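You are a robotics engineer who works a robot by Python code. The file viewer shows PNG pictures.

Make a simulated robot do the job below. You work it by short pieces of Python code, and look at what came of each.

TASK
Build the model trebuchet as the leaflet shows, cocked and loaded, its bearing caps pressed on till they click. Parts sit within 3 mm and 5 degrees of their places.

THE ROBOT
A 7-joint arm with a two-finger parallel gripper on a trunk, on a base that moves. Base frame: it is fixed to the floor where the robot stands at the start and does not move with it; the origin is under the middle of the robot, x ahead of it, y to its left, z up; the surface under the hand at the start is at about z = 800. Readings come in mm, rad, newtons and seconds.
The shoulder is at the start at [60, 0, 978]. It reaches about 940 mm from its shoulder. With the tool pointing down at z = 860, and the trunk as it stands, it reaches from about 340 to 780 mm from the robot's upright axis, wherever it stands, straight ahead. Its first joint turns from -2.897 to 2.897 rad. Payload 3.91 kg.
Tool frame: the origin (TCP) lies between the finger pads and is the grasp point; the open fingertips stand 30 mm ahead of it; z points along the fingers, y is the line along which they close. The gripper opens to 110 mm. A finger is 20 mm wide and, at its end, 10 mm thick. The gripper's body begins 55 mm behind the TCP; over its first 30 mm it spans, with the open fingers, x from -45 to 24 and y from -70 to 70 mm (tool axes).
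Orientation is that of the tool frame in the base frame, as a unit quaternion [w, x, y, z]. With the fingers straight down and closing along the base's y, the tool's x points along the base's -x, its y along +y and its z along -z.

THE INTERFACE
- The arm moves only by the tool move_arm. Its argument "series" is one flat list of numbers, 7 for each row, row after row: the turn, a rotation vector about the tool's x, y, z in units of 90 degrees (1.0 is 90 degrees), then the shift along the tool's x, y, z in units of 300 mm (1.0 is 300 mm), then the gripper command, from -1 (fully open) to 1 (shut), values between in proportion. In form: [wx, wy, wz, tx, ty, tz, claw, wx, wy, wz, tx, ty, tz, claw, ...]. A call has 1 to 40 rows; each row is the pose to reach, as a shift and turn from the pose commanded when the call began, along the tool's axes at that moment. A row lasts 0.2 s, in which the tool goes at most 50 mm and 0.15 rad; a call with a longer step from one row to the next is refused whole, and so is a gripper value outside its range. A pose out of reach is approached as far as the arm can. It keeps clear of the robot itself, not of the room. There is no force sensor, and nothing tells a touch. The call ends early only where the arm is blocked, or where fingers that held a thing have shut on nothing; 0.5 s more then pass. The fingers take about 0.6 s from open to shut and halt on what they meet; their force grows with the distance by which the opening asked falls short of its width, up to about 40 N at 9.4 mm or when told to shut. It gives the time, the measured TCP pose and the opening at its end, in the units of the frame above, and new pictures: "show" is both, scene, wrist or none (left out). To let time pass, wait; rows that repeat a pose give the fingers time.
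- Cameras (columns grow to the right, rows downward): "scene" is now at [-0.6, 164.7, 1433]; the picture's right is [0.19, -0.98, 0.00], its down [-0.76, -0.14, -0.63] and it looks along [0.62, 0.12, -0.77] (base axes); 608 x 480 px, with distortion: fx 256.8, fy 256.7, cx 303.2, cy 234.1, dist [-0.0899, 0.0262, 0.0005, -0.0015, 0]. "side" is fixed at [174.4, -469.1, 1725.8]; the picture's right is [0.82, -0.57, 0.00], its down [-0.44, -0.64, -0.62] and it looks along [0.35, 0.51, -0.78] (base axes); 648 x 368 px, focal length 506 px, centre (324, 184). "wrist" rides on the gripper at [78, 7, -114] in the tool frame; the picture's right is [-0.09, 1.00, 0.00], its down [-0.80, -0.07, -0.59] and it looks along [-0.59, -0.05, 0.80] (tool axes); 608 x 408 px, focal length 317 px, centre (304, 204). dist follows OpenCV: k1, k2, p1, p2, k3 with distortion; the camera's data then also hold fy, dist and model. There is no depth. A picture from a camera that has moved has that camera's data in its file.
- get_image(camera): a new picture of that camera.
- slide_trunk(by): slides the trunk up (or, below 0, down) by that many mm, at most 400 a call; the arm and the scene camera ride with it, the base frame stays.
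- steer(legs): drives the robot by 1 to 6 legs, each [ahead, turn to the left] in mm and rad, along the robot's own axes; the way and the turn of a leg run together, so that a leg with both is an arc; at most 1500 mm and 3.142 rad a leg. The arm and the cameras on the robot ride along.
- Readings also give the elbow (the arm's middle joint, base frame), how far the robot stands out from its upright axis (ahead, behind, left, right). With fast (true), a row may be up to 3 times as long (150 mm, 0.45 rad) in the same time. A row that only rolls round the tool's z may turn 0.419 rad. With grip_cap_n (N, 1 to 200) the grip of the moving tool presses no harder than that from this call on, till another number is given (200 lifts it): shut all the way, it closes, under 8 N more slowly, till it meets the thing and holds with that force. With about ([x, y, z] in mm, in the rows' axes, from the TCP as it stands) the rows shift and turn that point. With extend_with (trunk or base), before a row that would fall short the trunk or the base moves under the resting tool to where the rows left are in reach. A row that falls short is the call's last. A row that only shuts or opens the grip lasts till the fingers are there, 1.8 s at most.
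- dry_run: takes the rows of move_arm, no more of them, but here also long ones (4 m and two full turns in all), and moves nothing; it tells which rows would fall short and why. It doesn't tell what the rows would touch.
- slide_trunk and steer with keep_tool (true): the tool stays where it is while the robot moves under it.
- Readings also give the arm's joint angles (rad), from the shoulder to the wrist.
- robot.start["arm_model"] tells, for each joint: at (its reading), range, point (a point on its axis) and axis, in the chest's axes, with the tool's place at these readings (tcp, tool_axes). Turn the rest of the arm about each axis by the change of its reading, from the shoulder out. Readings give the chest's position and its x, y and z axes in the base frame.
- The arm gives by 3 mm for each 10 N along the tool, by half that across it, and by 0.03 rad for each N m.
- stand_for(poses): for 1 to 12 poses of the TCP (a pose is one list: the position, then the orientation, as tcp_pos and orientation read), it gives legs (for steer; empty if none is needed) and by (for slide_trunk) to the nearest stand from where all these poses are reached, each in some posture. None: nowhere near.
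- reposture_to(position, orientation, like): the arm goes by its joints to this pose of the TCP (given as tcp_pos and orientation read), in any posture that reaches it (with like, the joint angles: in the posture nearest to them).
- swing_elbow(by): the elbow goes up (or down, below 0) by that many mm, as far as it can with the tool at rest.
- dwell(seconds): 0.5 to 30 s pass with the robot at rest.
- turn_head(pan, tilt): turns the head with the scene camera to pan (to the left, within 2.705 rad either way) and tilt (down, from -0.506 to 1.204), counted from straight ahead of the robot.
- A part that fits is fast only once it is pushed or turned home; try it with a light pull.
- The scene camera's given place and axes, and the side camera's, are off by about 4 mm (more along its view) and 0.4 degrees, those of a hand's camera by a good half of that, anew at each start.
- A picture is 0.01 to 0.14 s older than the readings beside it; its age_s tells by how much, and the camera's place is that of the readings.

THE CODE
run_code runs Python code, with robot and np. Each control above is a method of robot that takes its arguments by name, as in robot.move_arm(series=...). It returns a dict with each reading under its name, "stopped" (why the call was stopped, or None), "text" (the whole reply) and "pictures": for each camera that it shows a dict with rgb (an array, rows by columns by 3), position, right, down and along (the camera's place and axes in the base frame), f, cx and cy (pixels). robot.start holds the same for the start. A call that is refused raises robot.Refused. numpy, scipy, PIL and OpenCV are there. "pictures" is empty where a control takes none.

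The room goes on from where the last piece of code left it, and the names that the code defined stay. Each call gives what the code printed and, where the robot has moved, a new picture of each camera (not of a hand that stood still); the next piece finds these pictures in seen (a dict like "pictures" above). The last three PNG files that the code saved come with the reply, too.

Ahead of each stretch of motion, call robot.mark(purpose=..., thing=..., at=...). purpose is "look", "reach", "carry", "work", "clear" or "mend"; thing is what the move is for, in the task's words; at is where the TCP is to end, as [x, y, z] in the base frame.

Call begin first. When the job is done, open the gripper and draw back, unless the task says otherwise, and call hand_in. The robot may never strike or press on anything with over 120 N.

Request:
begin()

```text
The code runs in /workdir/runs/start0.
time_s: 0.0
tcp_pos: [372.6, 243.1, 1058.5]
orientation: [0.001, 0.001, 1.0, -0.001]
gripper_width: 110.1
joint angles: [-0.506, 0.047, 0.162, 1.895, -0.009, 1.199, 0.672]
elbow: [105.4, 30.2, 1356.3]
trunk travel left (down, up): [-423.0, 187.0]
robot x, y, heading: [2.1, 2.6, 0.005]
stands out: [426.0, 250.0, 313.0, 258.0]
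chest position: [0.3, 0.6, 977.7]
chest axes: [[1.0, 0.0, 0.0], [0.0, 1.0, -0.0001], [0.0, 0.0001, 1.0]]
head pan, tilt: [0.188, 0.883]
at 0 s; pictures: scene, wrist, side
```

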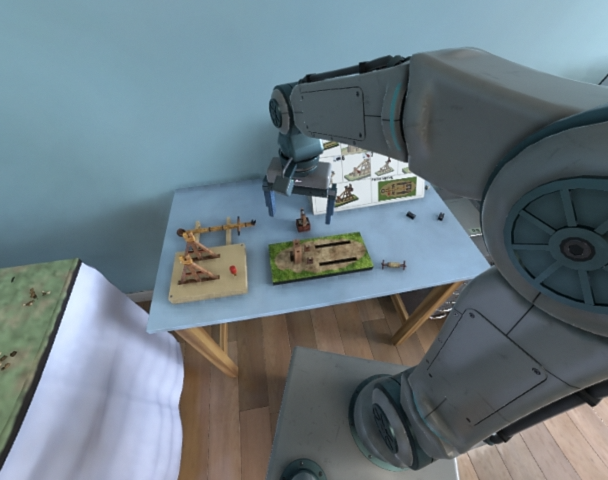

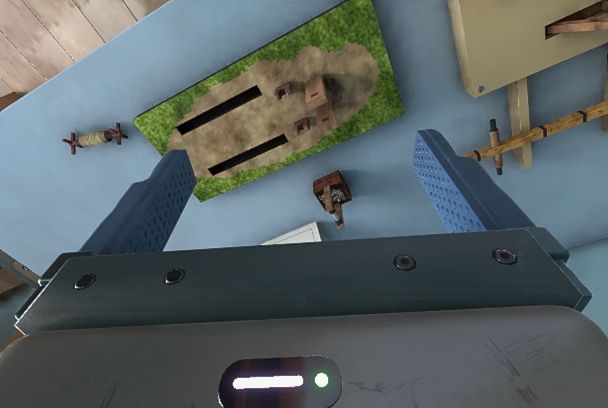

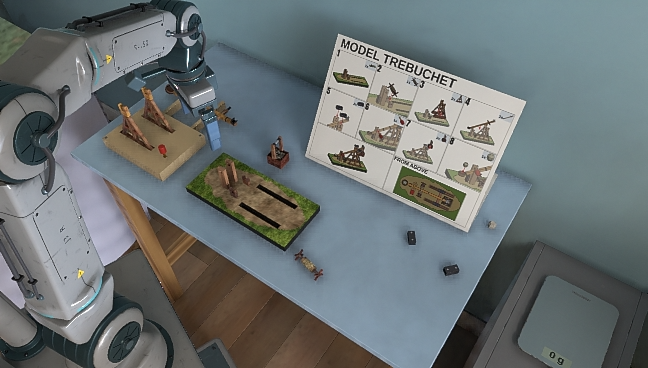

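```python
import cv2, os
from PIL import Image
print(robot.start.keys())
print(robot.start['text'])
print(robot.start['arm_model'])
for k,p in robot.start['pictures'].items():
    print(k,{a:b for a,b in p.items() if a!='rgb'})
def crop(p,x0,y0,x1,y1,s,name):
    im=p['rgb'] if isinstance(p,dict) else p
    c=cv2.resize(np.ascontiguousarray(im[y0:y1,x0:x1]),None,fx=s,fy=s,interpolation=cv2.INTER_CUBIC)
    Image.fromarray(c).save(name)
P=robot.start['pictures']
crop(P['side'],295,25,535,240,5,'a.png')
crop(P['side'],70,60,340,290,5,'b.png')
crop(P['scene'],150,130,460,320,4,'c.png')
```

```text
dict_keys(['stopped', 'text', 'time_s', 'tcp_pos', 'orientation', 'gripper_width', 'joint angles', 'elbow', 'trunk travel left (down, up)', 'robot x, y, heading', 'stands out', 'chest position', 'chest axes', 'head pan, tilt', 'pictures', 'arm_model'])
time_s: 0.0
tcp_pos: [372.6, 243.1, 1058.5]
orientation: [0.001, 0.001, 1.0, -0.001]
gripper_width: 110.1
joint angles: [-0.506, 0.047, 0.162, 1.895, -0.009, 1.199, 0.672]
elbow: [105.4, 30.2, 1356.3]
trunk travel left (down, up): [-423.0, 187.0]
robot x, y, heading: [2.1, 2.6, 0.005]
stands out: [426.0, 250.0, 313.0, 258.0]
chest position: [0.3, 0.6, 977.7]
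chest axes: [[1.0, 0.0, 0.0], [0.0, 1.0, -0.0001], [0.0, 0.0001, 1.0]]
head pan, tilt: [0.188, 0.883]
{'at': [-0.50649, 0.0473, 0.16214, 1.89578, -0.0082, 1.19904, 0.6716], 'range': [[-2.86234, 2.86234], [-1.46608, 2.05949], [-2.56563, 2.56563], [0.03491, 2.56563], [-2.86234, 2.86234], [-2.00713, 2.00713], [-3.00197, 3.00197]], 'point': [[60.0, -0.1, -159.9], [60.0, -0.1, 0.1], [64.7, 2.5, 113.9], [105.3, 31.9, 377.9], [198.0, 105.2, 372.4], [371.6, 243.1, 286.0], [371.6, 243.1, 216.0]], 'axis': [[0.0, 0.0001, -1.0], [-0.4851, 0.8745, 0.0001], [0.0413, 0.0228, 0.9989], [-0.6198, 0.7847, 0.0077], [0.7295, 0.5797, -0.363], [-0.6221, 0.7829, 0.0], [0.0001, 0.0001, -1.0]], 'slides': [False, False, False, False, False, False, False], 'tcp': [371.6, 243.2, 81.0], 'tool_axes': [[-1.0, 0.0001, -0.0001], [0.0001, 1.0, 0.0001], [0.0001, 0.0001, -1.0]]}
scene {'position': array([-6.000e-01,  1.647e+02,  1.433e+03]), 'right': array([ 1.874e-01, -9.823e-01,  1.000e-04]), 'down': array([-0.7592, -0.1449, -0.6345]), 'along': array([ 0.6233,  0.1188, -0.7729]), 'f': 256.8, 'cx': 303.2, 'cy': 234.1, 'fy': 256.7, 'dist': array([-0.0899,  0.0262,  0.0005, -0.0015,  0.    ]), 'model': 'radial', 'age_s': 0.034}
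wrist {'position': array([ 294.5,  251.3, 1173.9]), 'right': array([8.790e-02, 9.961e-01, 5.000e-04]), 'down': array([ 0.8006, -0.0709,  0.5949]), 'along': array([ 0.5926, -0.0519, -0.8039]), 'f': 317.4, 'cx': 304.0, 'cy': 204.0, 'age_s': 0.04}
side {'position': array([ 174.4, -469.1, 1725.8]), 'right': array([ 0.8235, -0.5673,  0.    ]), 'down': array([-0.4434, -0.6437, -0.6238]), 'along': array([ 0.3539,  0.5137, -0.7816]), 'f': 505.5, 'cx': 324.0, 'cy': 184.0, 'age_s': 0.015}
at 0 s; pictures: a.png, b.png, c.png
```

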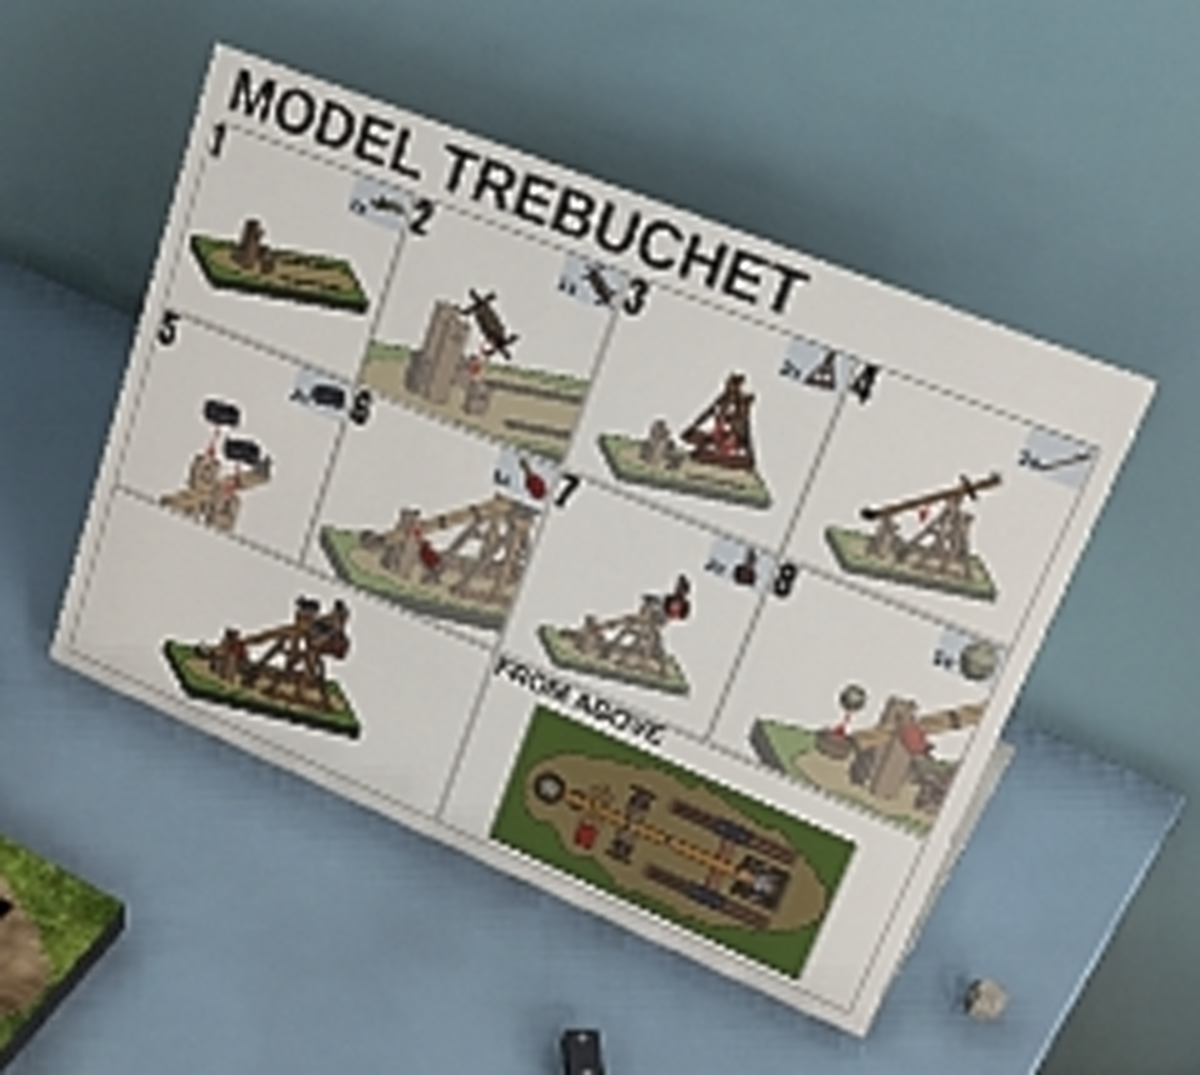

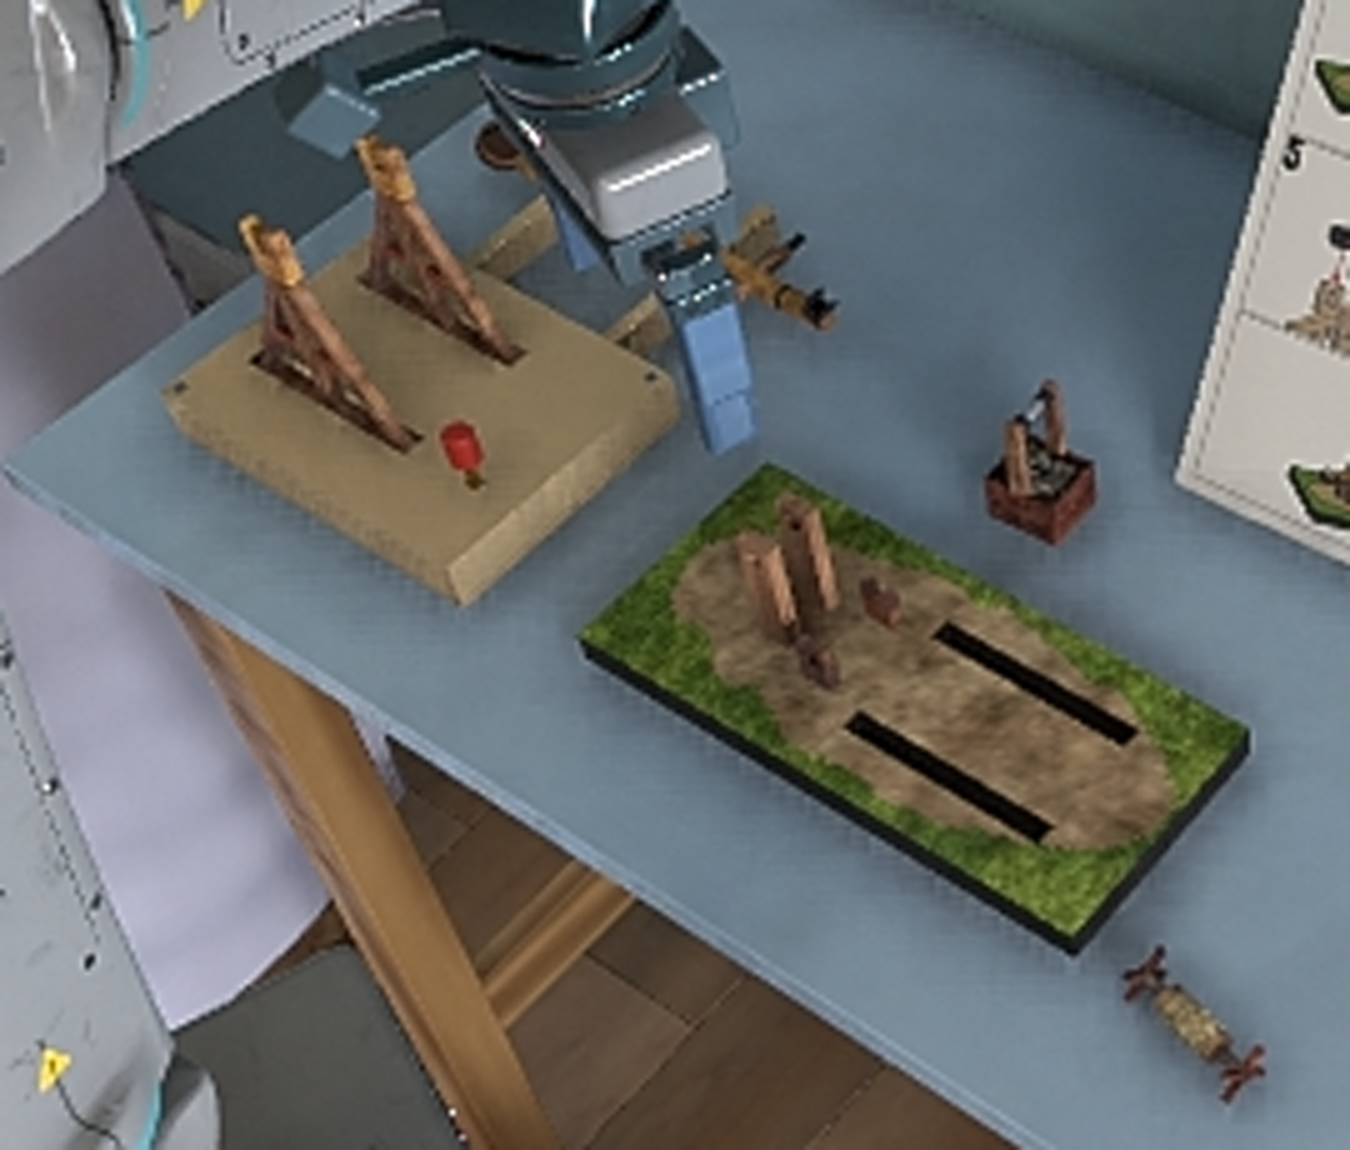

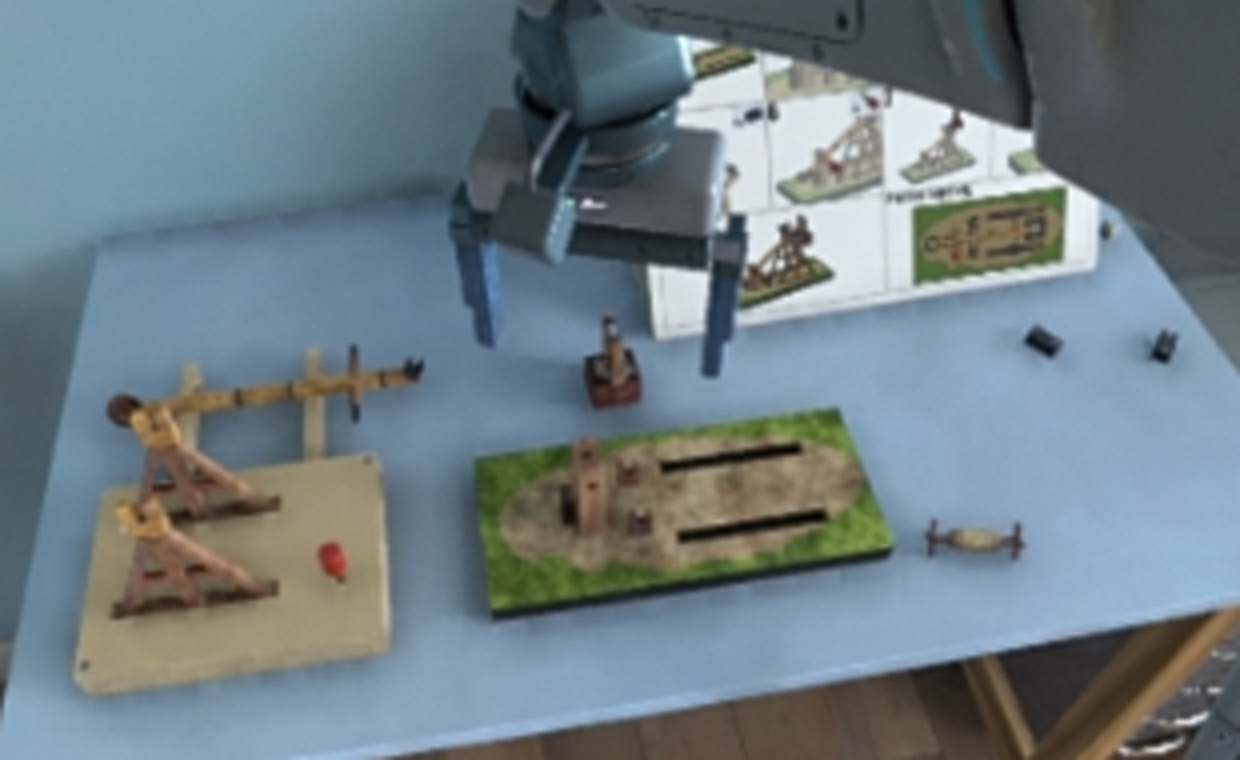

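```python
from scipy.spatial.transform import Rotation as Rot
from scipy.optimize import least_squares
np.set_printoptions(precision=2,suppress=True,linewidth=160)
def snap(cam,n=8):
    ims=[];ps=[]
    for i in range(n):
        r=robot.get_image(camera=cam); p=r['pictures'][cam]; ims.append(p['rgb'].astype(float)); ps.append(p)
    p=dict(ps[-1]); p['rgbf']=np.mean(ims,0); p['rgb']=np.clip(p['rgbf']+.5,0,255).astype(np.uint8)
    p['r']={k:v for k,v in r.items() if k not in('pictures','text')}
    return p
def camR(p):
    M=np.array([p['right'],p['down'],p['along']],float)
    u,s,vt=np.linalg.svd(M); return u@vt
def camK(p): return np.array([[p['f'],0,p['cx']],[0,p.get('fy',p['f']),p['cy']],[0,0,1.]])
def proj(p,X):
    X=np.atleast_2d(np.array(X,float)); c=(X-p['position'])@camR(p).T
    uv,_=cv2.projectPoints(c,np.zeros(3),np.zeros(3),camK(p),np.array(p.get('dist',np.zeros(5)),float))
    return uv.reshape(-1,2)
def ray(p,uv):
    n=cv2.undistortPointsIter(np.array([[uv]],float),camK(p),np.array(p.get('dist',np.zeros(5)),float),None,None,(3,100,1e-9)).ravel()
    d=camR(p).T@np.array([n[0],n[1],1]); return d/np.linalg.norm(d)
def onz(p,uv,z):
    d=ray(p,uv); return p['position']+d*(z-p['position'][2])/d[2]
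def tri(*a):
    A=np.zeros((3,3));b=np.zeros(3)
    for p,uv in a:
        d=ray(p,uv);M=np.eye(3)-np.outer(d,d);A+=M;b+=M@p['position']
    X=np.linalg.solve(A,b); return X,[np.round(proj(p,X)[0]-uv,1) for p,uv in a]
import time
t=time.time()
S0={c:snap(c,10) for c in('scene','side','wrist')}
print(time.time()-t, S0['wrist']['r'])
crop(S0['wrist'],40,0,420,250,4,'a.png')
crop(S0['wrist'],400,0,608,200,5,'b.png')
crop(S0['side'],295,25,535,240,5,'c.png')
```

```text
11.05994176864624 {'stopped': None, 'taken': ''}
at 0 s; pictures: a.png, b.png, c.png
```

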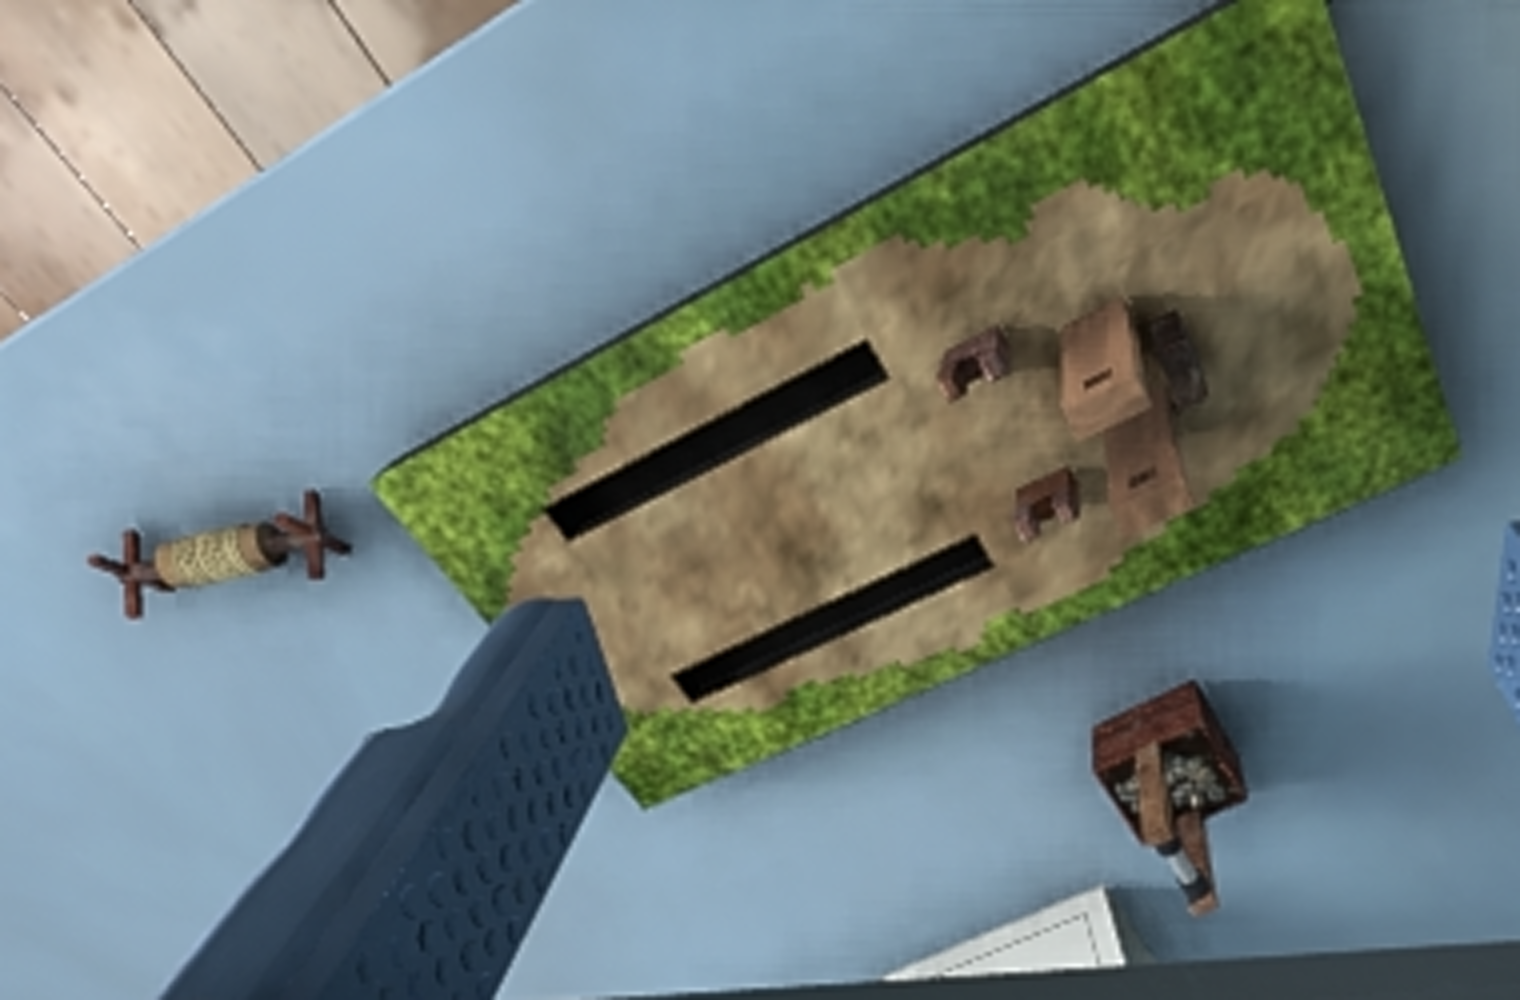

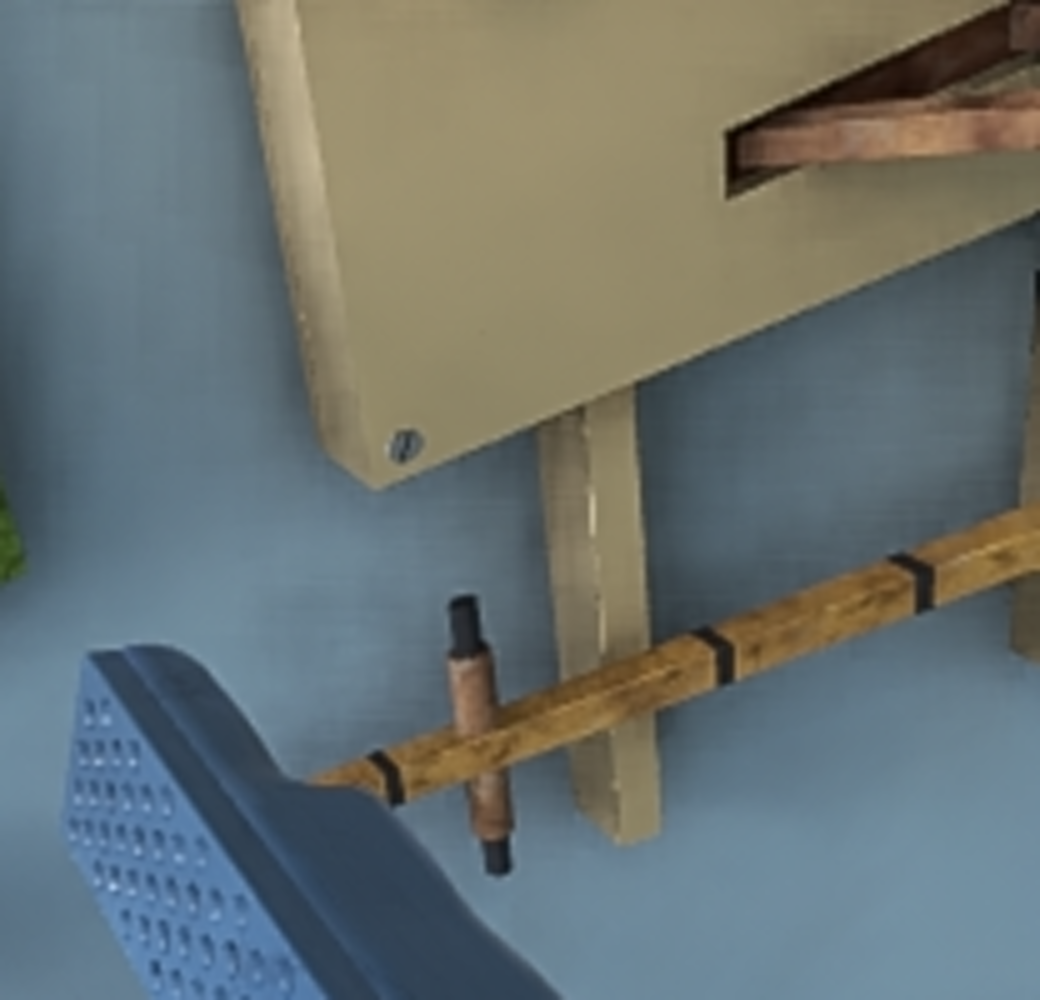

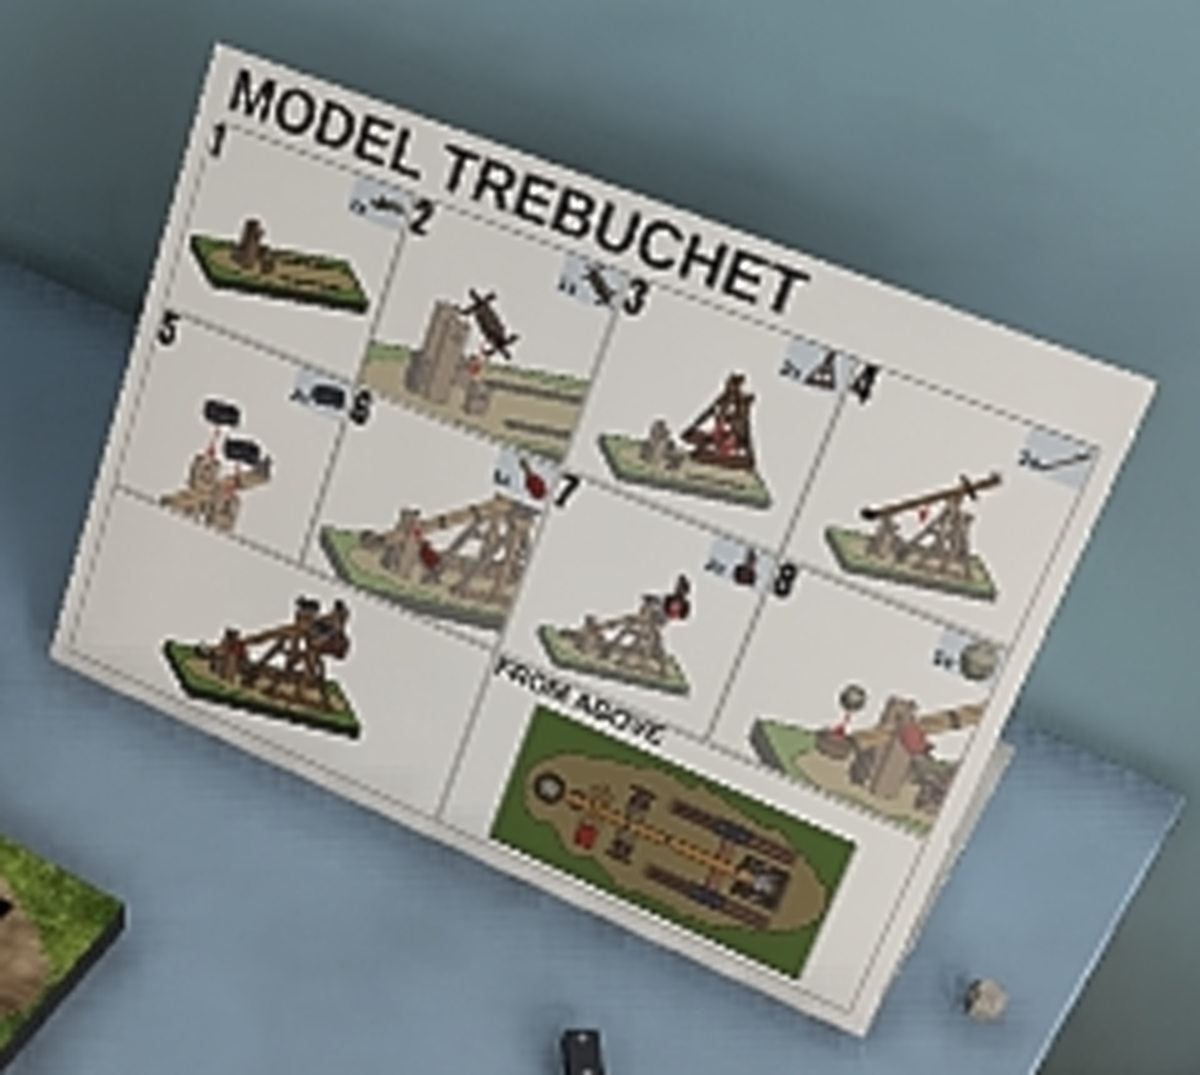

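```python
sc,sd,w0=S0['scene'],S0['side'],S0['wrist']
print(np.abs(w0['rgbf']-w0['rgb']).max())
pts={
'NR':[(w0,(133.25,121.25)),(sd,(285,247.4)),(sc,(373.25,266.75))],
'FR':[(w0,(201.25,202)),(sd,(320,206)),(sc,(359.25,232))],
'FL':[(w0,(405.5,114.5)),(sd,(224,152.6)),(sc,(268.5,245))],
'NL':[(sd,(186,187.6)),(sc,(273,283))],
'winch':[(w0,(93,139)),(sd,(308.5,264.5)),(sc,(393.7,265))],
'cap1':[(sd,(411,238)),(sc,(411,215.5))],
'cap2':[(sd,(451,270)),(sc,(441,216.5))],
'stone':[(sd,(492,224.7)),(sc,(427,188))],
'pin':[(sd,(162.3,148.5)),(sc,(233,269.5))],
'cwtop':[(w0,(335.5,217)),(sd,(277,142)),(sc,(302.5,212))],
'axle':[(w0,(496,149)),(sc,(238.7,226))],
'fr1top':[(sd,(124,107)),(sc,(186,259.5))],
'fr2top':[(sd,(147,91)),(sc,(189,236))],
'leafBL':[(w0,(316,221.5)),(sd,(305,156)),(sc,(314,215))],
'leafBR':[(sd,(467.5,232.5)),(sc,(424.5,197))],
}
for k,v in pts.items(): print(k,*tri(*v))
def gcrop(p,x0,y0,x1,y1,s,name,marks=None,lines=None,step=None,gain=1.0,interp=cv2.INTER_CUBIC):
    im=p['rgb'] if isinstance(p,dict) else p
    x0=max(int(x0),0);y0=max(int(y0),0);x1=min(int(x1),im.shape[1]);y1=min(int(y1),im.shape[0])
    c=cv2.resize(np.ascontiguousarray(im[y0:y1,x0:x1]),None,fx=s,fy=s,interpolation=interp)
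    if gain!=1: c=(255*(c/255.)**(1/gain)).astype(np.uint8)
    step=step or (10 if s>=6 else 20)
    for x in range((x0//step+1)*step,x1,step):
        cv2.line(c,((x-x0)*s,0),((x-x0)*s,8),(255,255,0),1);cv2.putText(c,str(x),((x-x0)*s-12,20),0,0.4,(255,255,0),1)
    for y in range((y0//step+1)*step,y1,step):
        cv2.line(c,(0,(y-y0)*s),(8,(y-y0)*s),(255,255,0),1);cv2.putText(c,str(y),(10,(y-y0)*s+4),0,0.4,(255,255,0),1)
    f=lambda u:(int(round((u[0]-x0)*s)),int(round((u[1]-y0)*s)))
    if marks is not None:
        for u in proj(p,marks): cv2.drawMarker(c,f(u),(0,255,255),cv2.MARKER_CROSS,9,1)
    if lines is not None:
        for L in lines:
            u=proj(p,L)
            if np.abs(u).max()>1e4: continue
            for a,b in zip(u[:-1],u[1:]): cv2.line(c,f(a),f(b),(0,255,255),1,cv2.LINE_AA)
    if name: Image.fromarray(c).save(name)
    return c
# rectify leaflet
src=np.float32([[295+217/5,25+42/5],[295+1158/5,25+382/5],[295+863/5,25+1037/5],[295+50/5,25+655/5]])-.5
H=cv2.getPerspectiveTransform(src,np.float32([[0,0],[1600,0],[1600,1200],[0,1200]]))
Image.fromarray(cv2.warpPerspective(sd['rgb'],H,(1600,1200),flags=cv2.INTER_LANCZOS4)).save('a.png')
gcrop(sd,390,210,510,290,10,'b.png',gain=1.5)
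gcrop(sd,100,75,200,170,12,'c.png')
```

```text
0.5
NR [422.2   38.27 810.79] [array([2.1, 0. ]), array([-0.8,  0.4]), array([ 0.9, -0.5])]
FR [544.67  85.38 811.12] [array([ 1.2, -0.6]), array([-0.3,  0.1]), array([ 0.6, -0.4])]
FL [446.34 360.01 800.95] [array([-1.1,  0.3]), array([-0.1,  0. ]), array([-0.4, -0.1])]
NL [321.99 311.19 801.5 ] [array([-0.1,  0.2]), array([-0.1, -0.2])]
winch [441.16 -22.15 807.87] [array([2.5, 0. ]), array([-0.9,  0.4]), array([ 1.1, -0.5])]
cap1 [664.5  -89.34 797.65] [array([-0.1,  0.2]), array([-0. , -0.1])]
cap2 [ 681.3  -195.85  797.54] [array([-0.1,  0.3]), array([-0.1, -0.2])]
stone [ 833.08 -165.28  796.63] [array([-0.3,  1. ]), array([-0.2, -0.6])]
pin [320.08 418.5  841.11] [array([-0. ,  0.1]), array([-0. , -0.1])]
cwtop [549.72 270.03 858.06] [array([ 0.6, -1.1]), array([ 0.2, -0.8]), array([0.6, 0.2])]
axle [492.95 471.04 816.25] [array([-1.6, -1. ]), array([-0.4, -0.5])]
fr1top [285.13 511.96 917.66] [array([-0.2,  1.1]), array([-0.4, -1. ])]
fr2top [352.32 536.32 918.48] [array([-0. ,  0.1]), array([-0. , -0.1])]
leafBL [607.88 242.6  793.69] [array([ 0.1, -1.1]), array([0. , 0.1]), array([ 0.1, -0.5])]
leafBR [ 774.81 -148.82  797.21] [array([-0.1,  0.5]), array([-0.1, -0.3])]
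at 0 s; pictures: a.png, b.png, c.png
```

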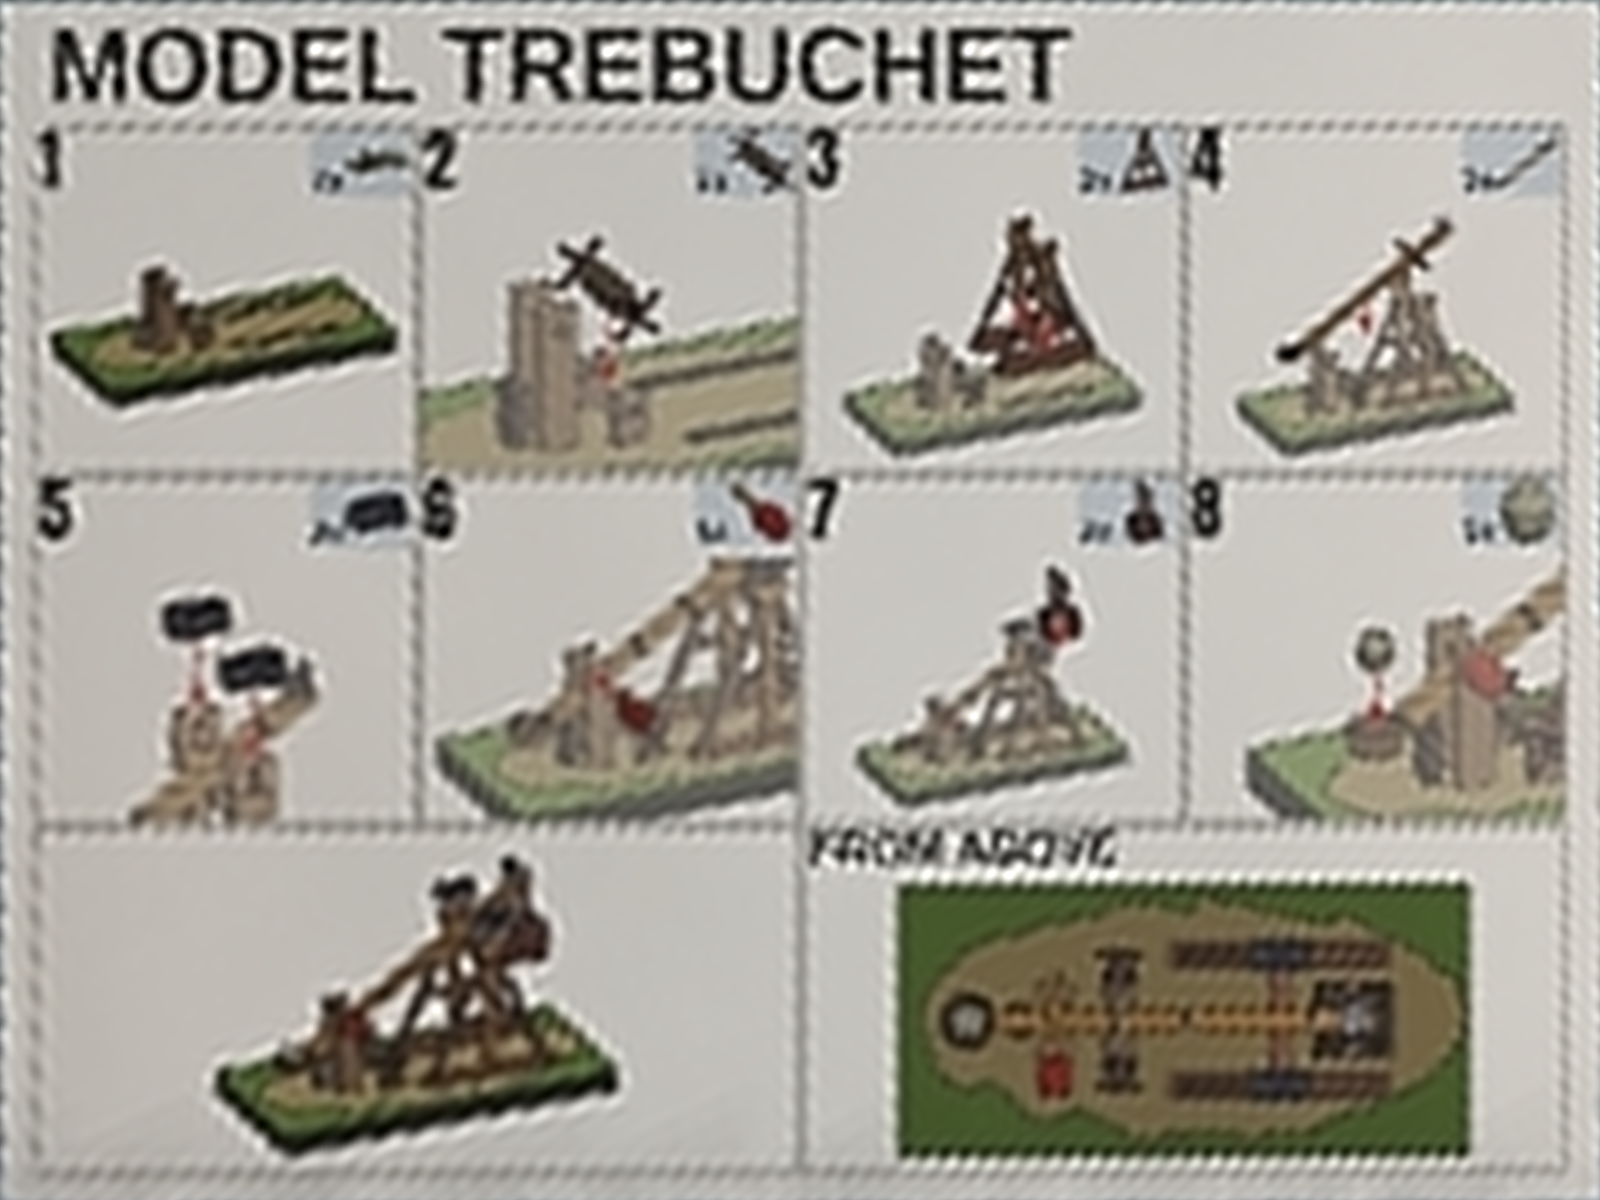

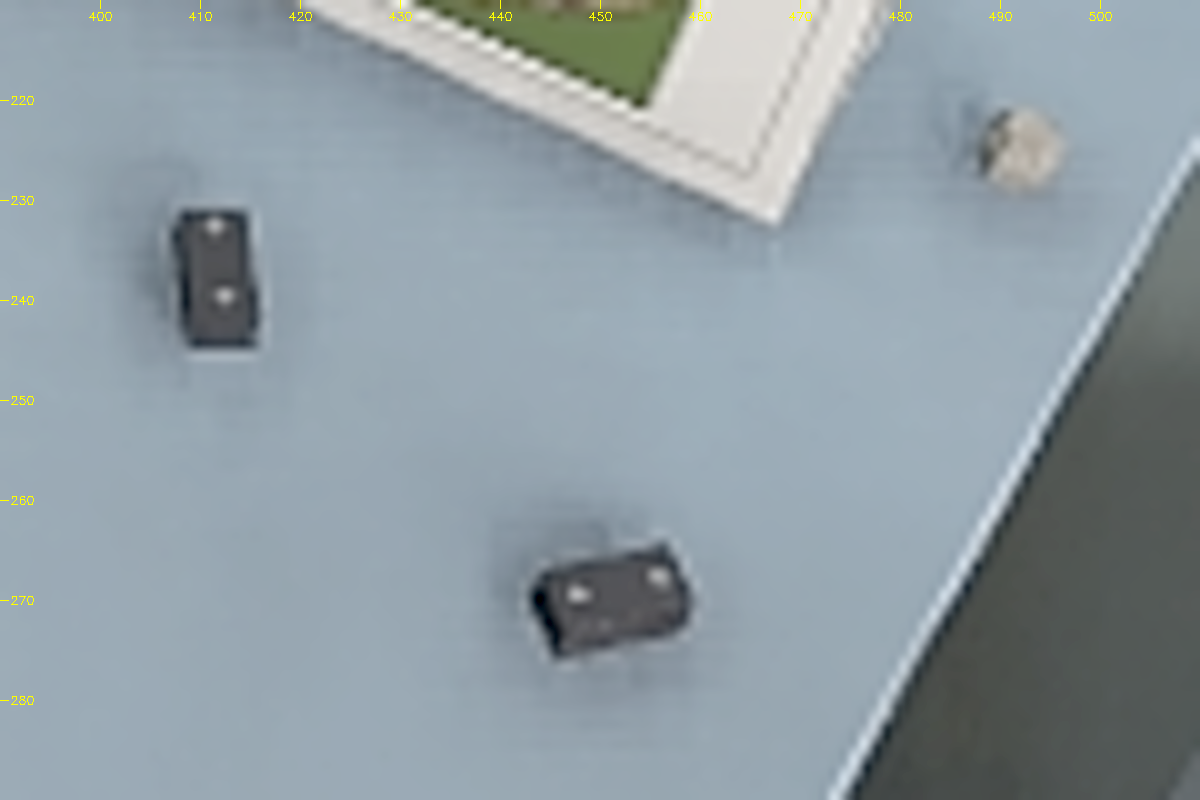

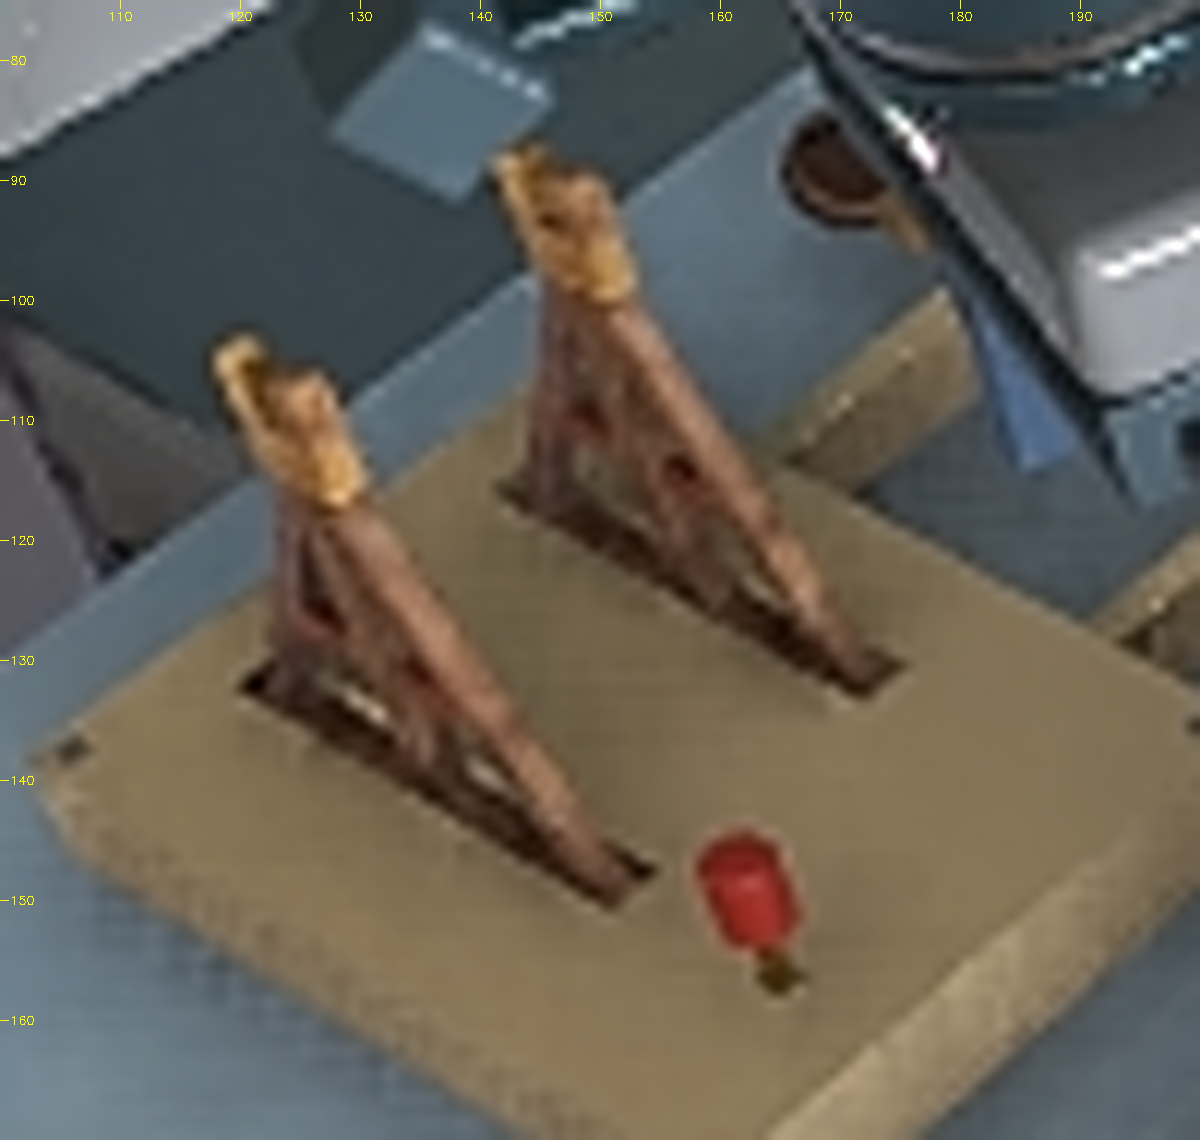

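```python
gcrop(w0,55,110,140,165,16,'a.png')
gcrop(w0,245,65,350,150,13,'b.png',gain=1.3)
gcrop(sd,185,95,260,205,10,'c.png',gain=1.3)
for uv in [(72.7,143.5),(118.5,133.7)]: print(onz(w0,uv,808))
for uv in [(133.25,121.25),(201.25,202),(405.5,114.5)]: print(onz(w0,uv,812))
```

```text
[444.42 -53.48 808.  ]
[436.78   9.53 808.  ]
[421.5  36.5 812. ]
[545.01  83.76 812.  ]
[441.64 358.09 812.  ]
at 0 s; pictures: a.png, b.png, c.png
```

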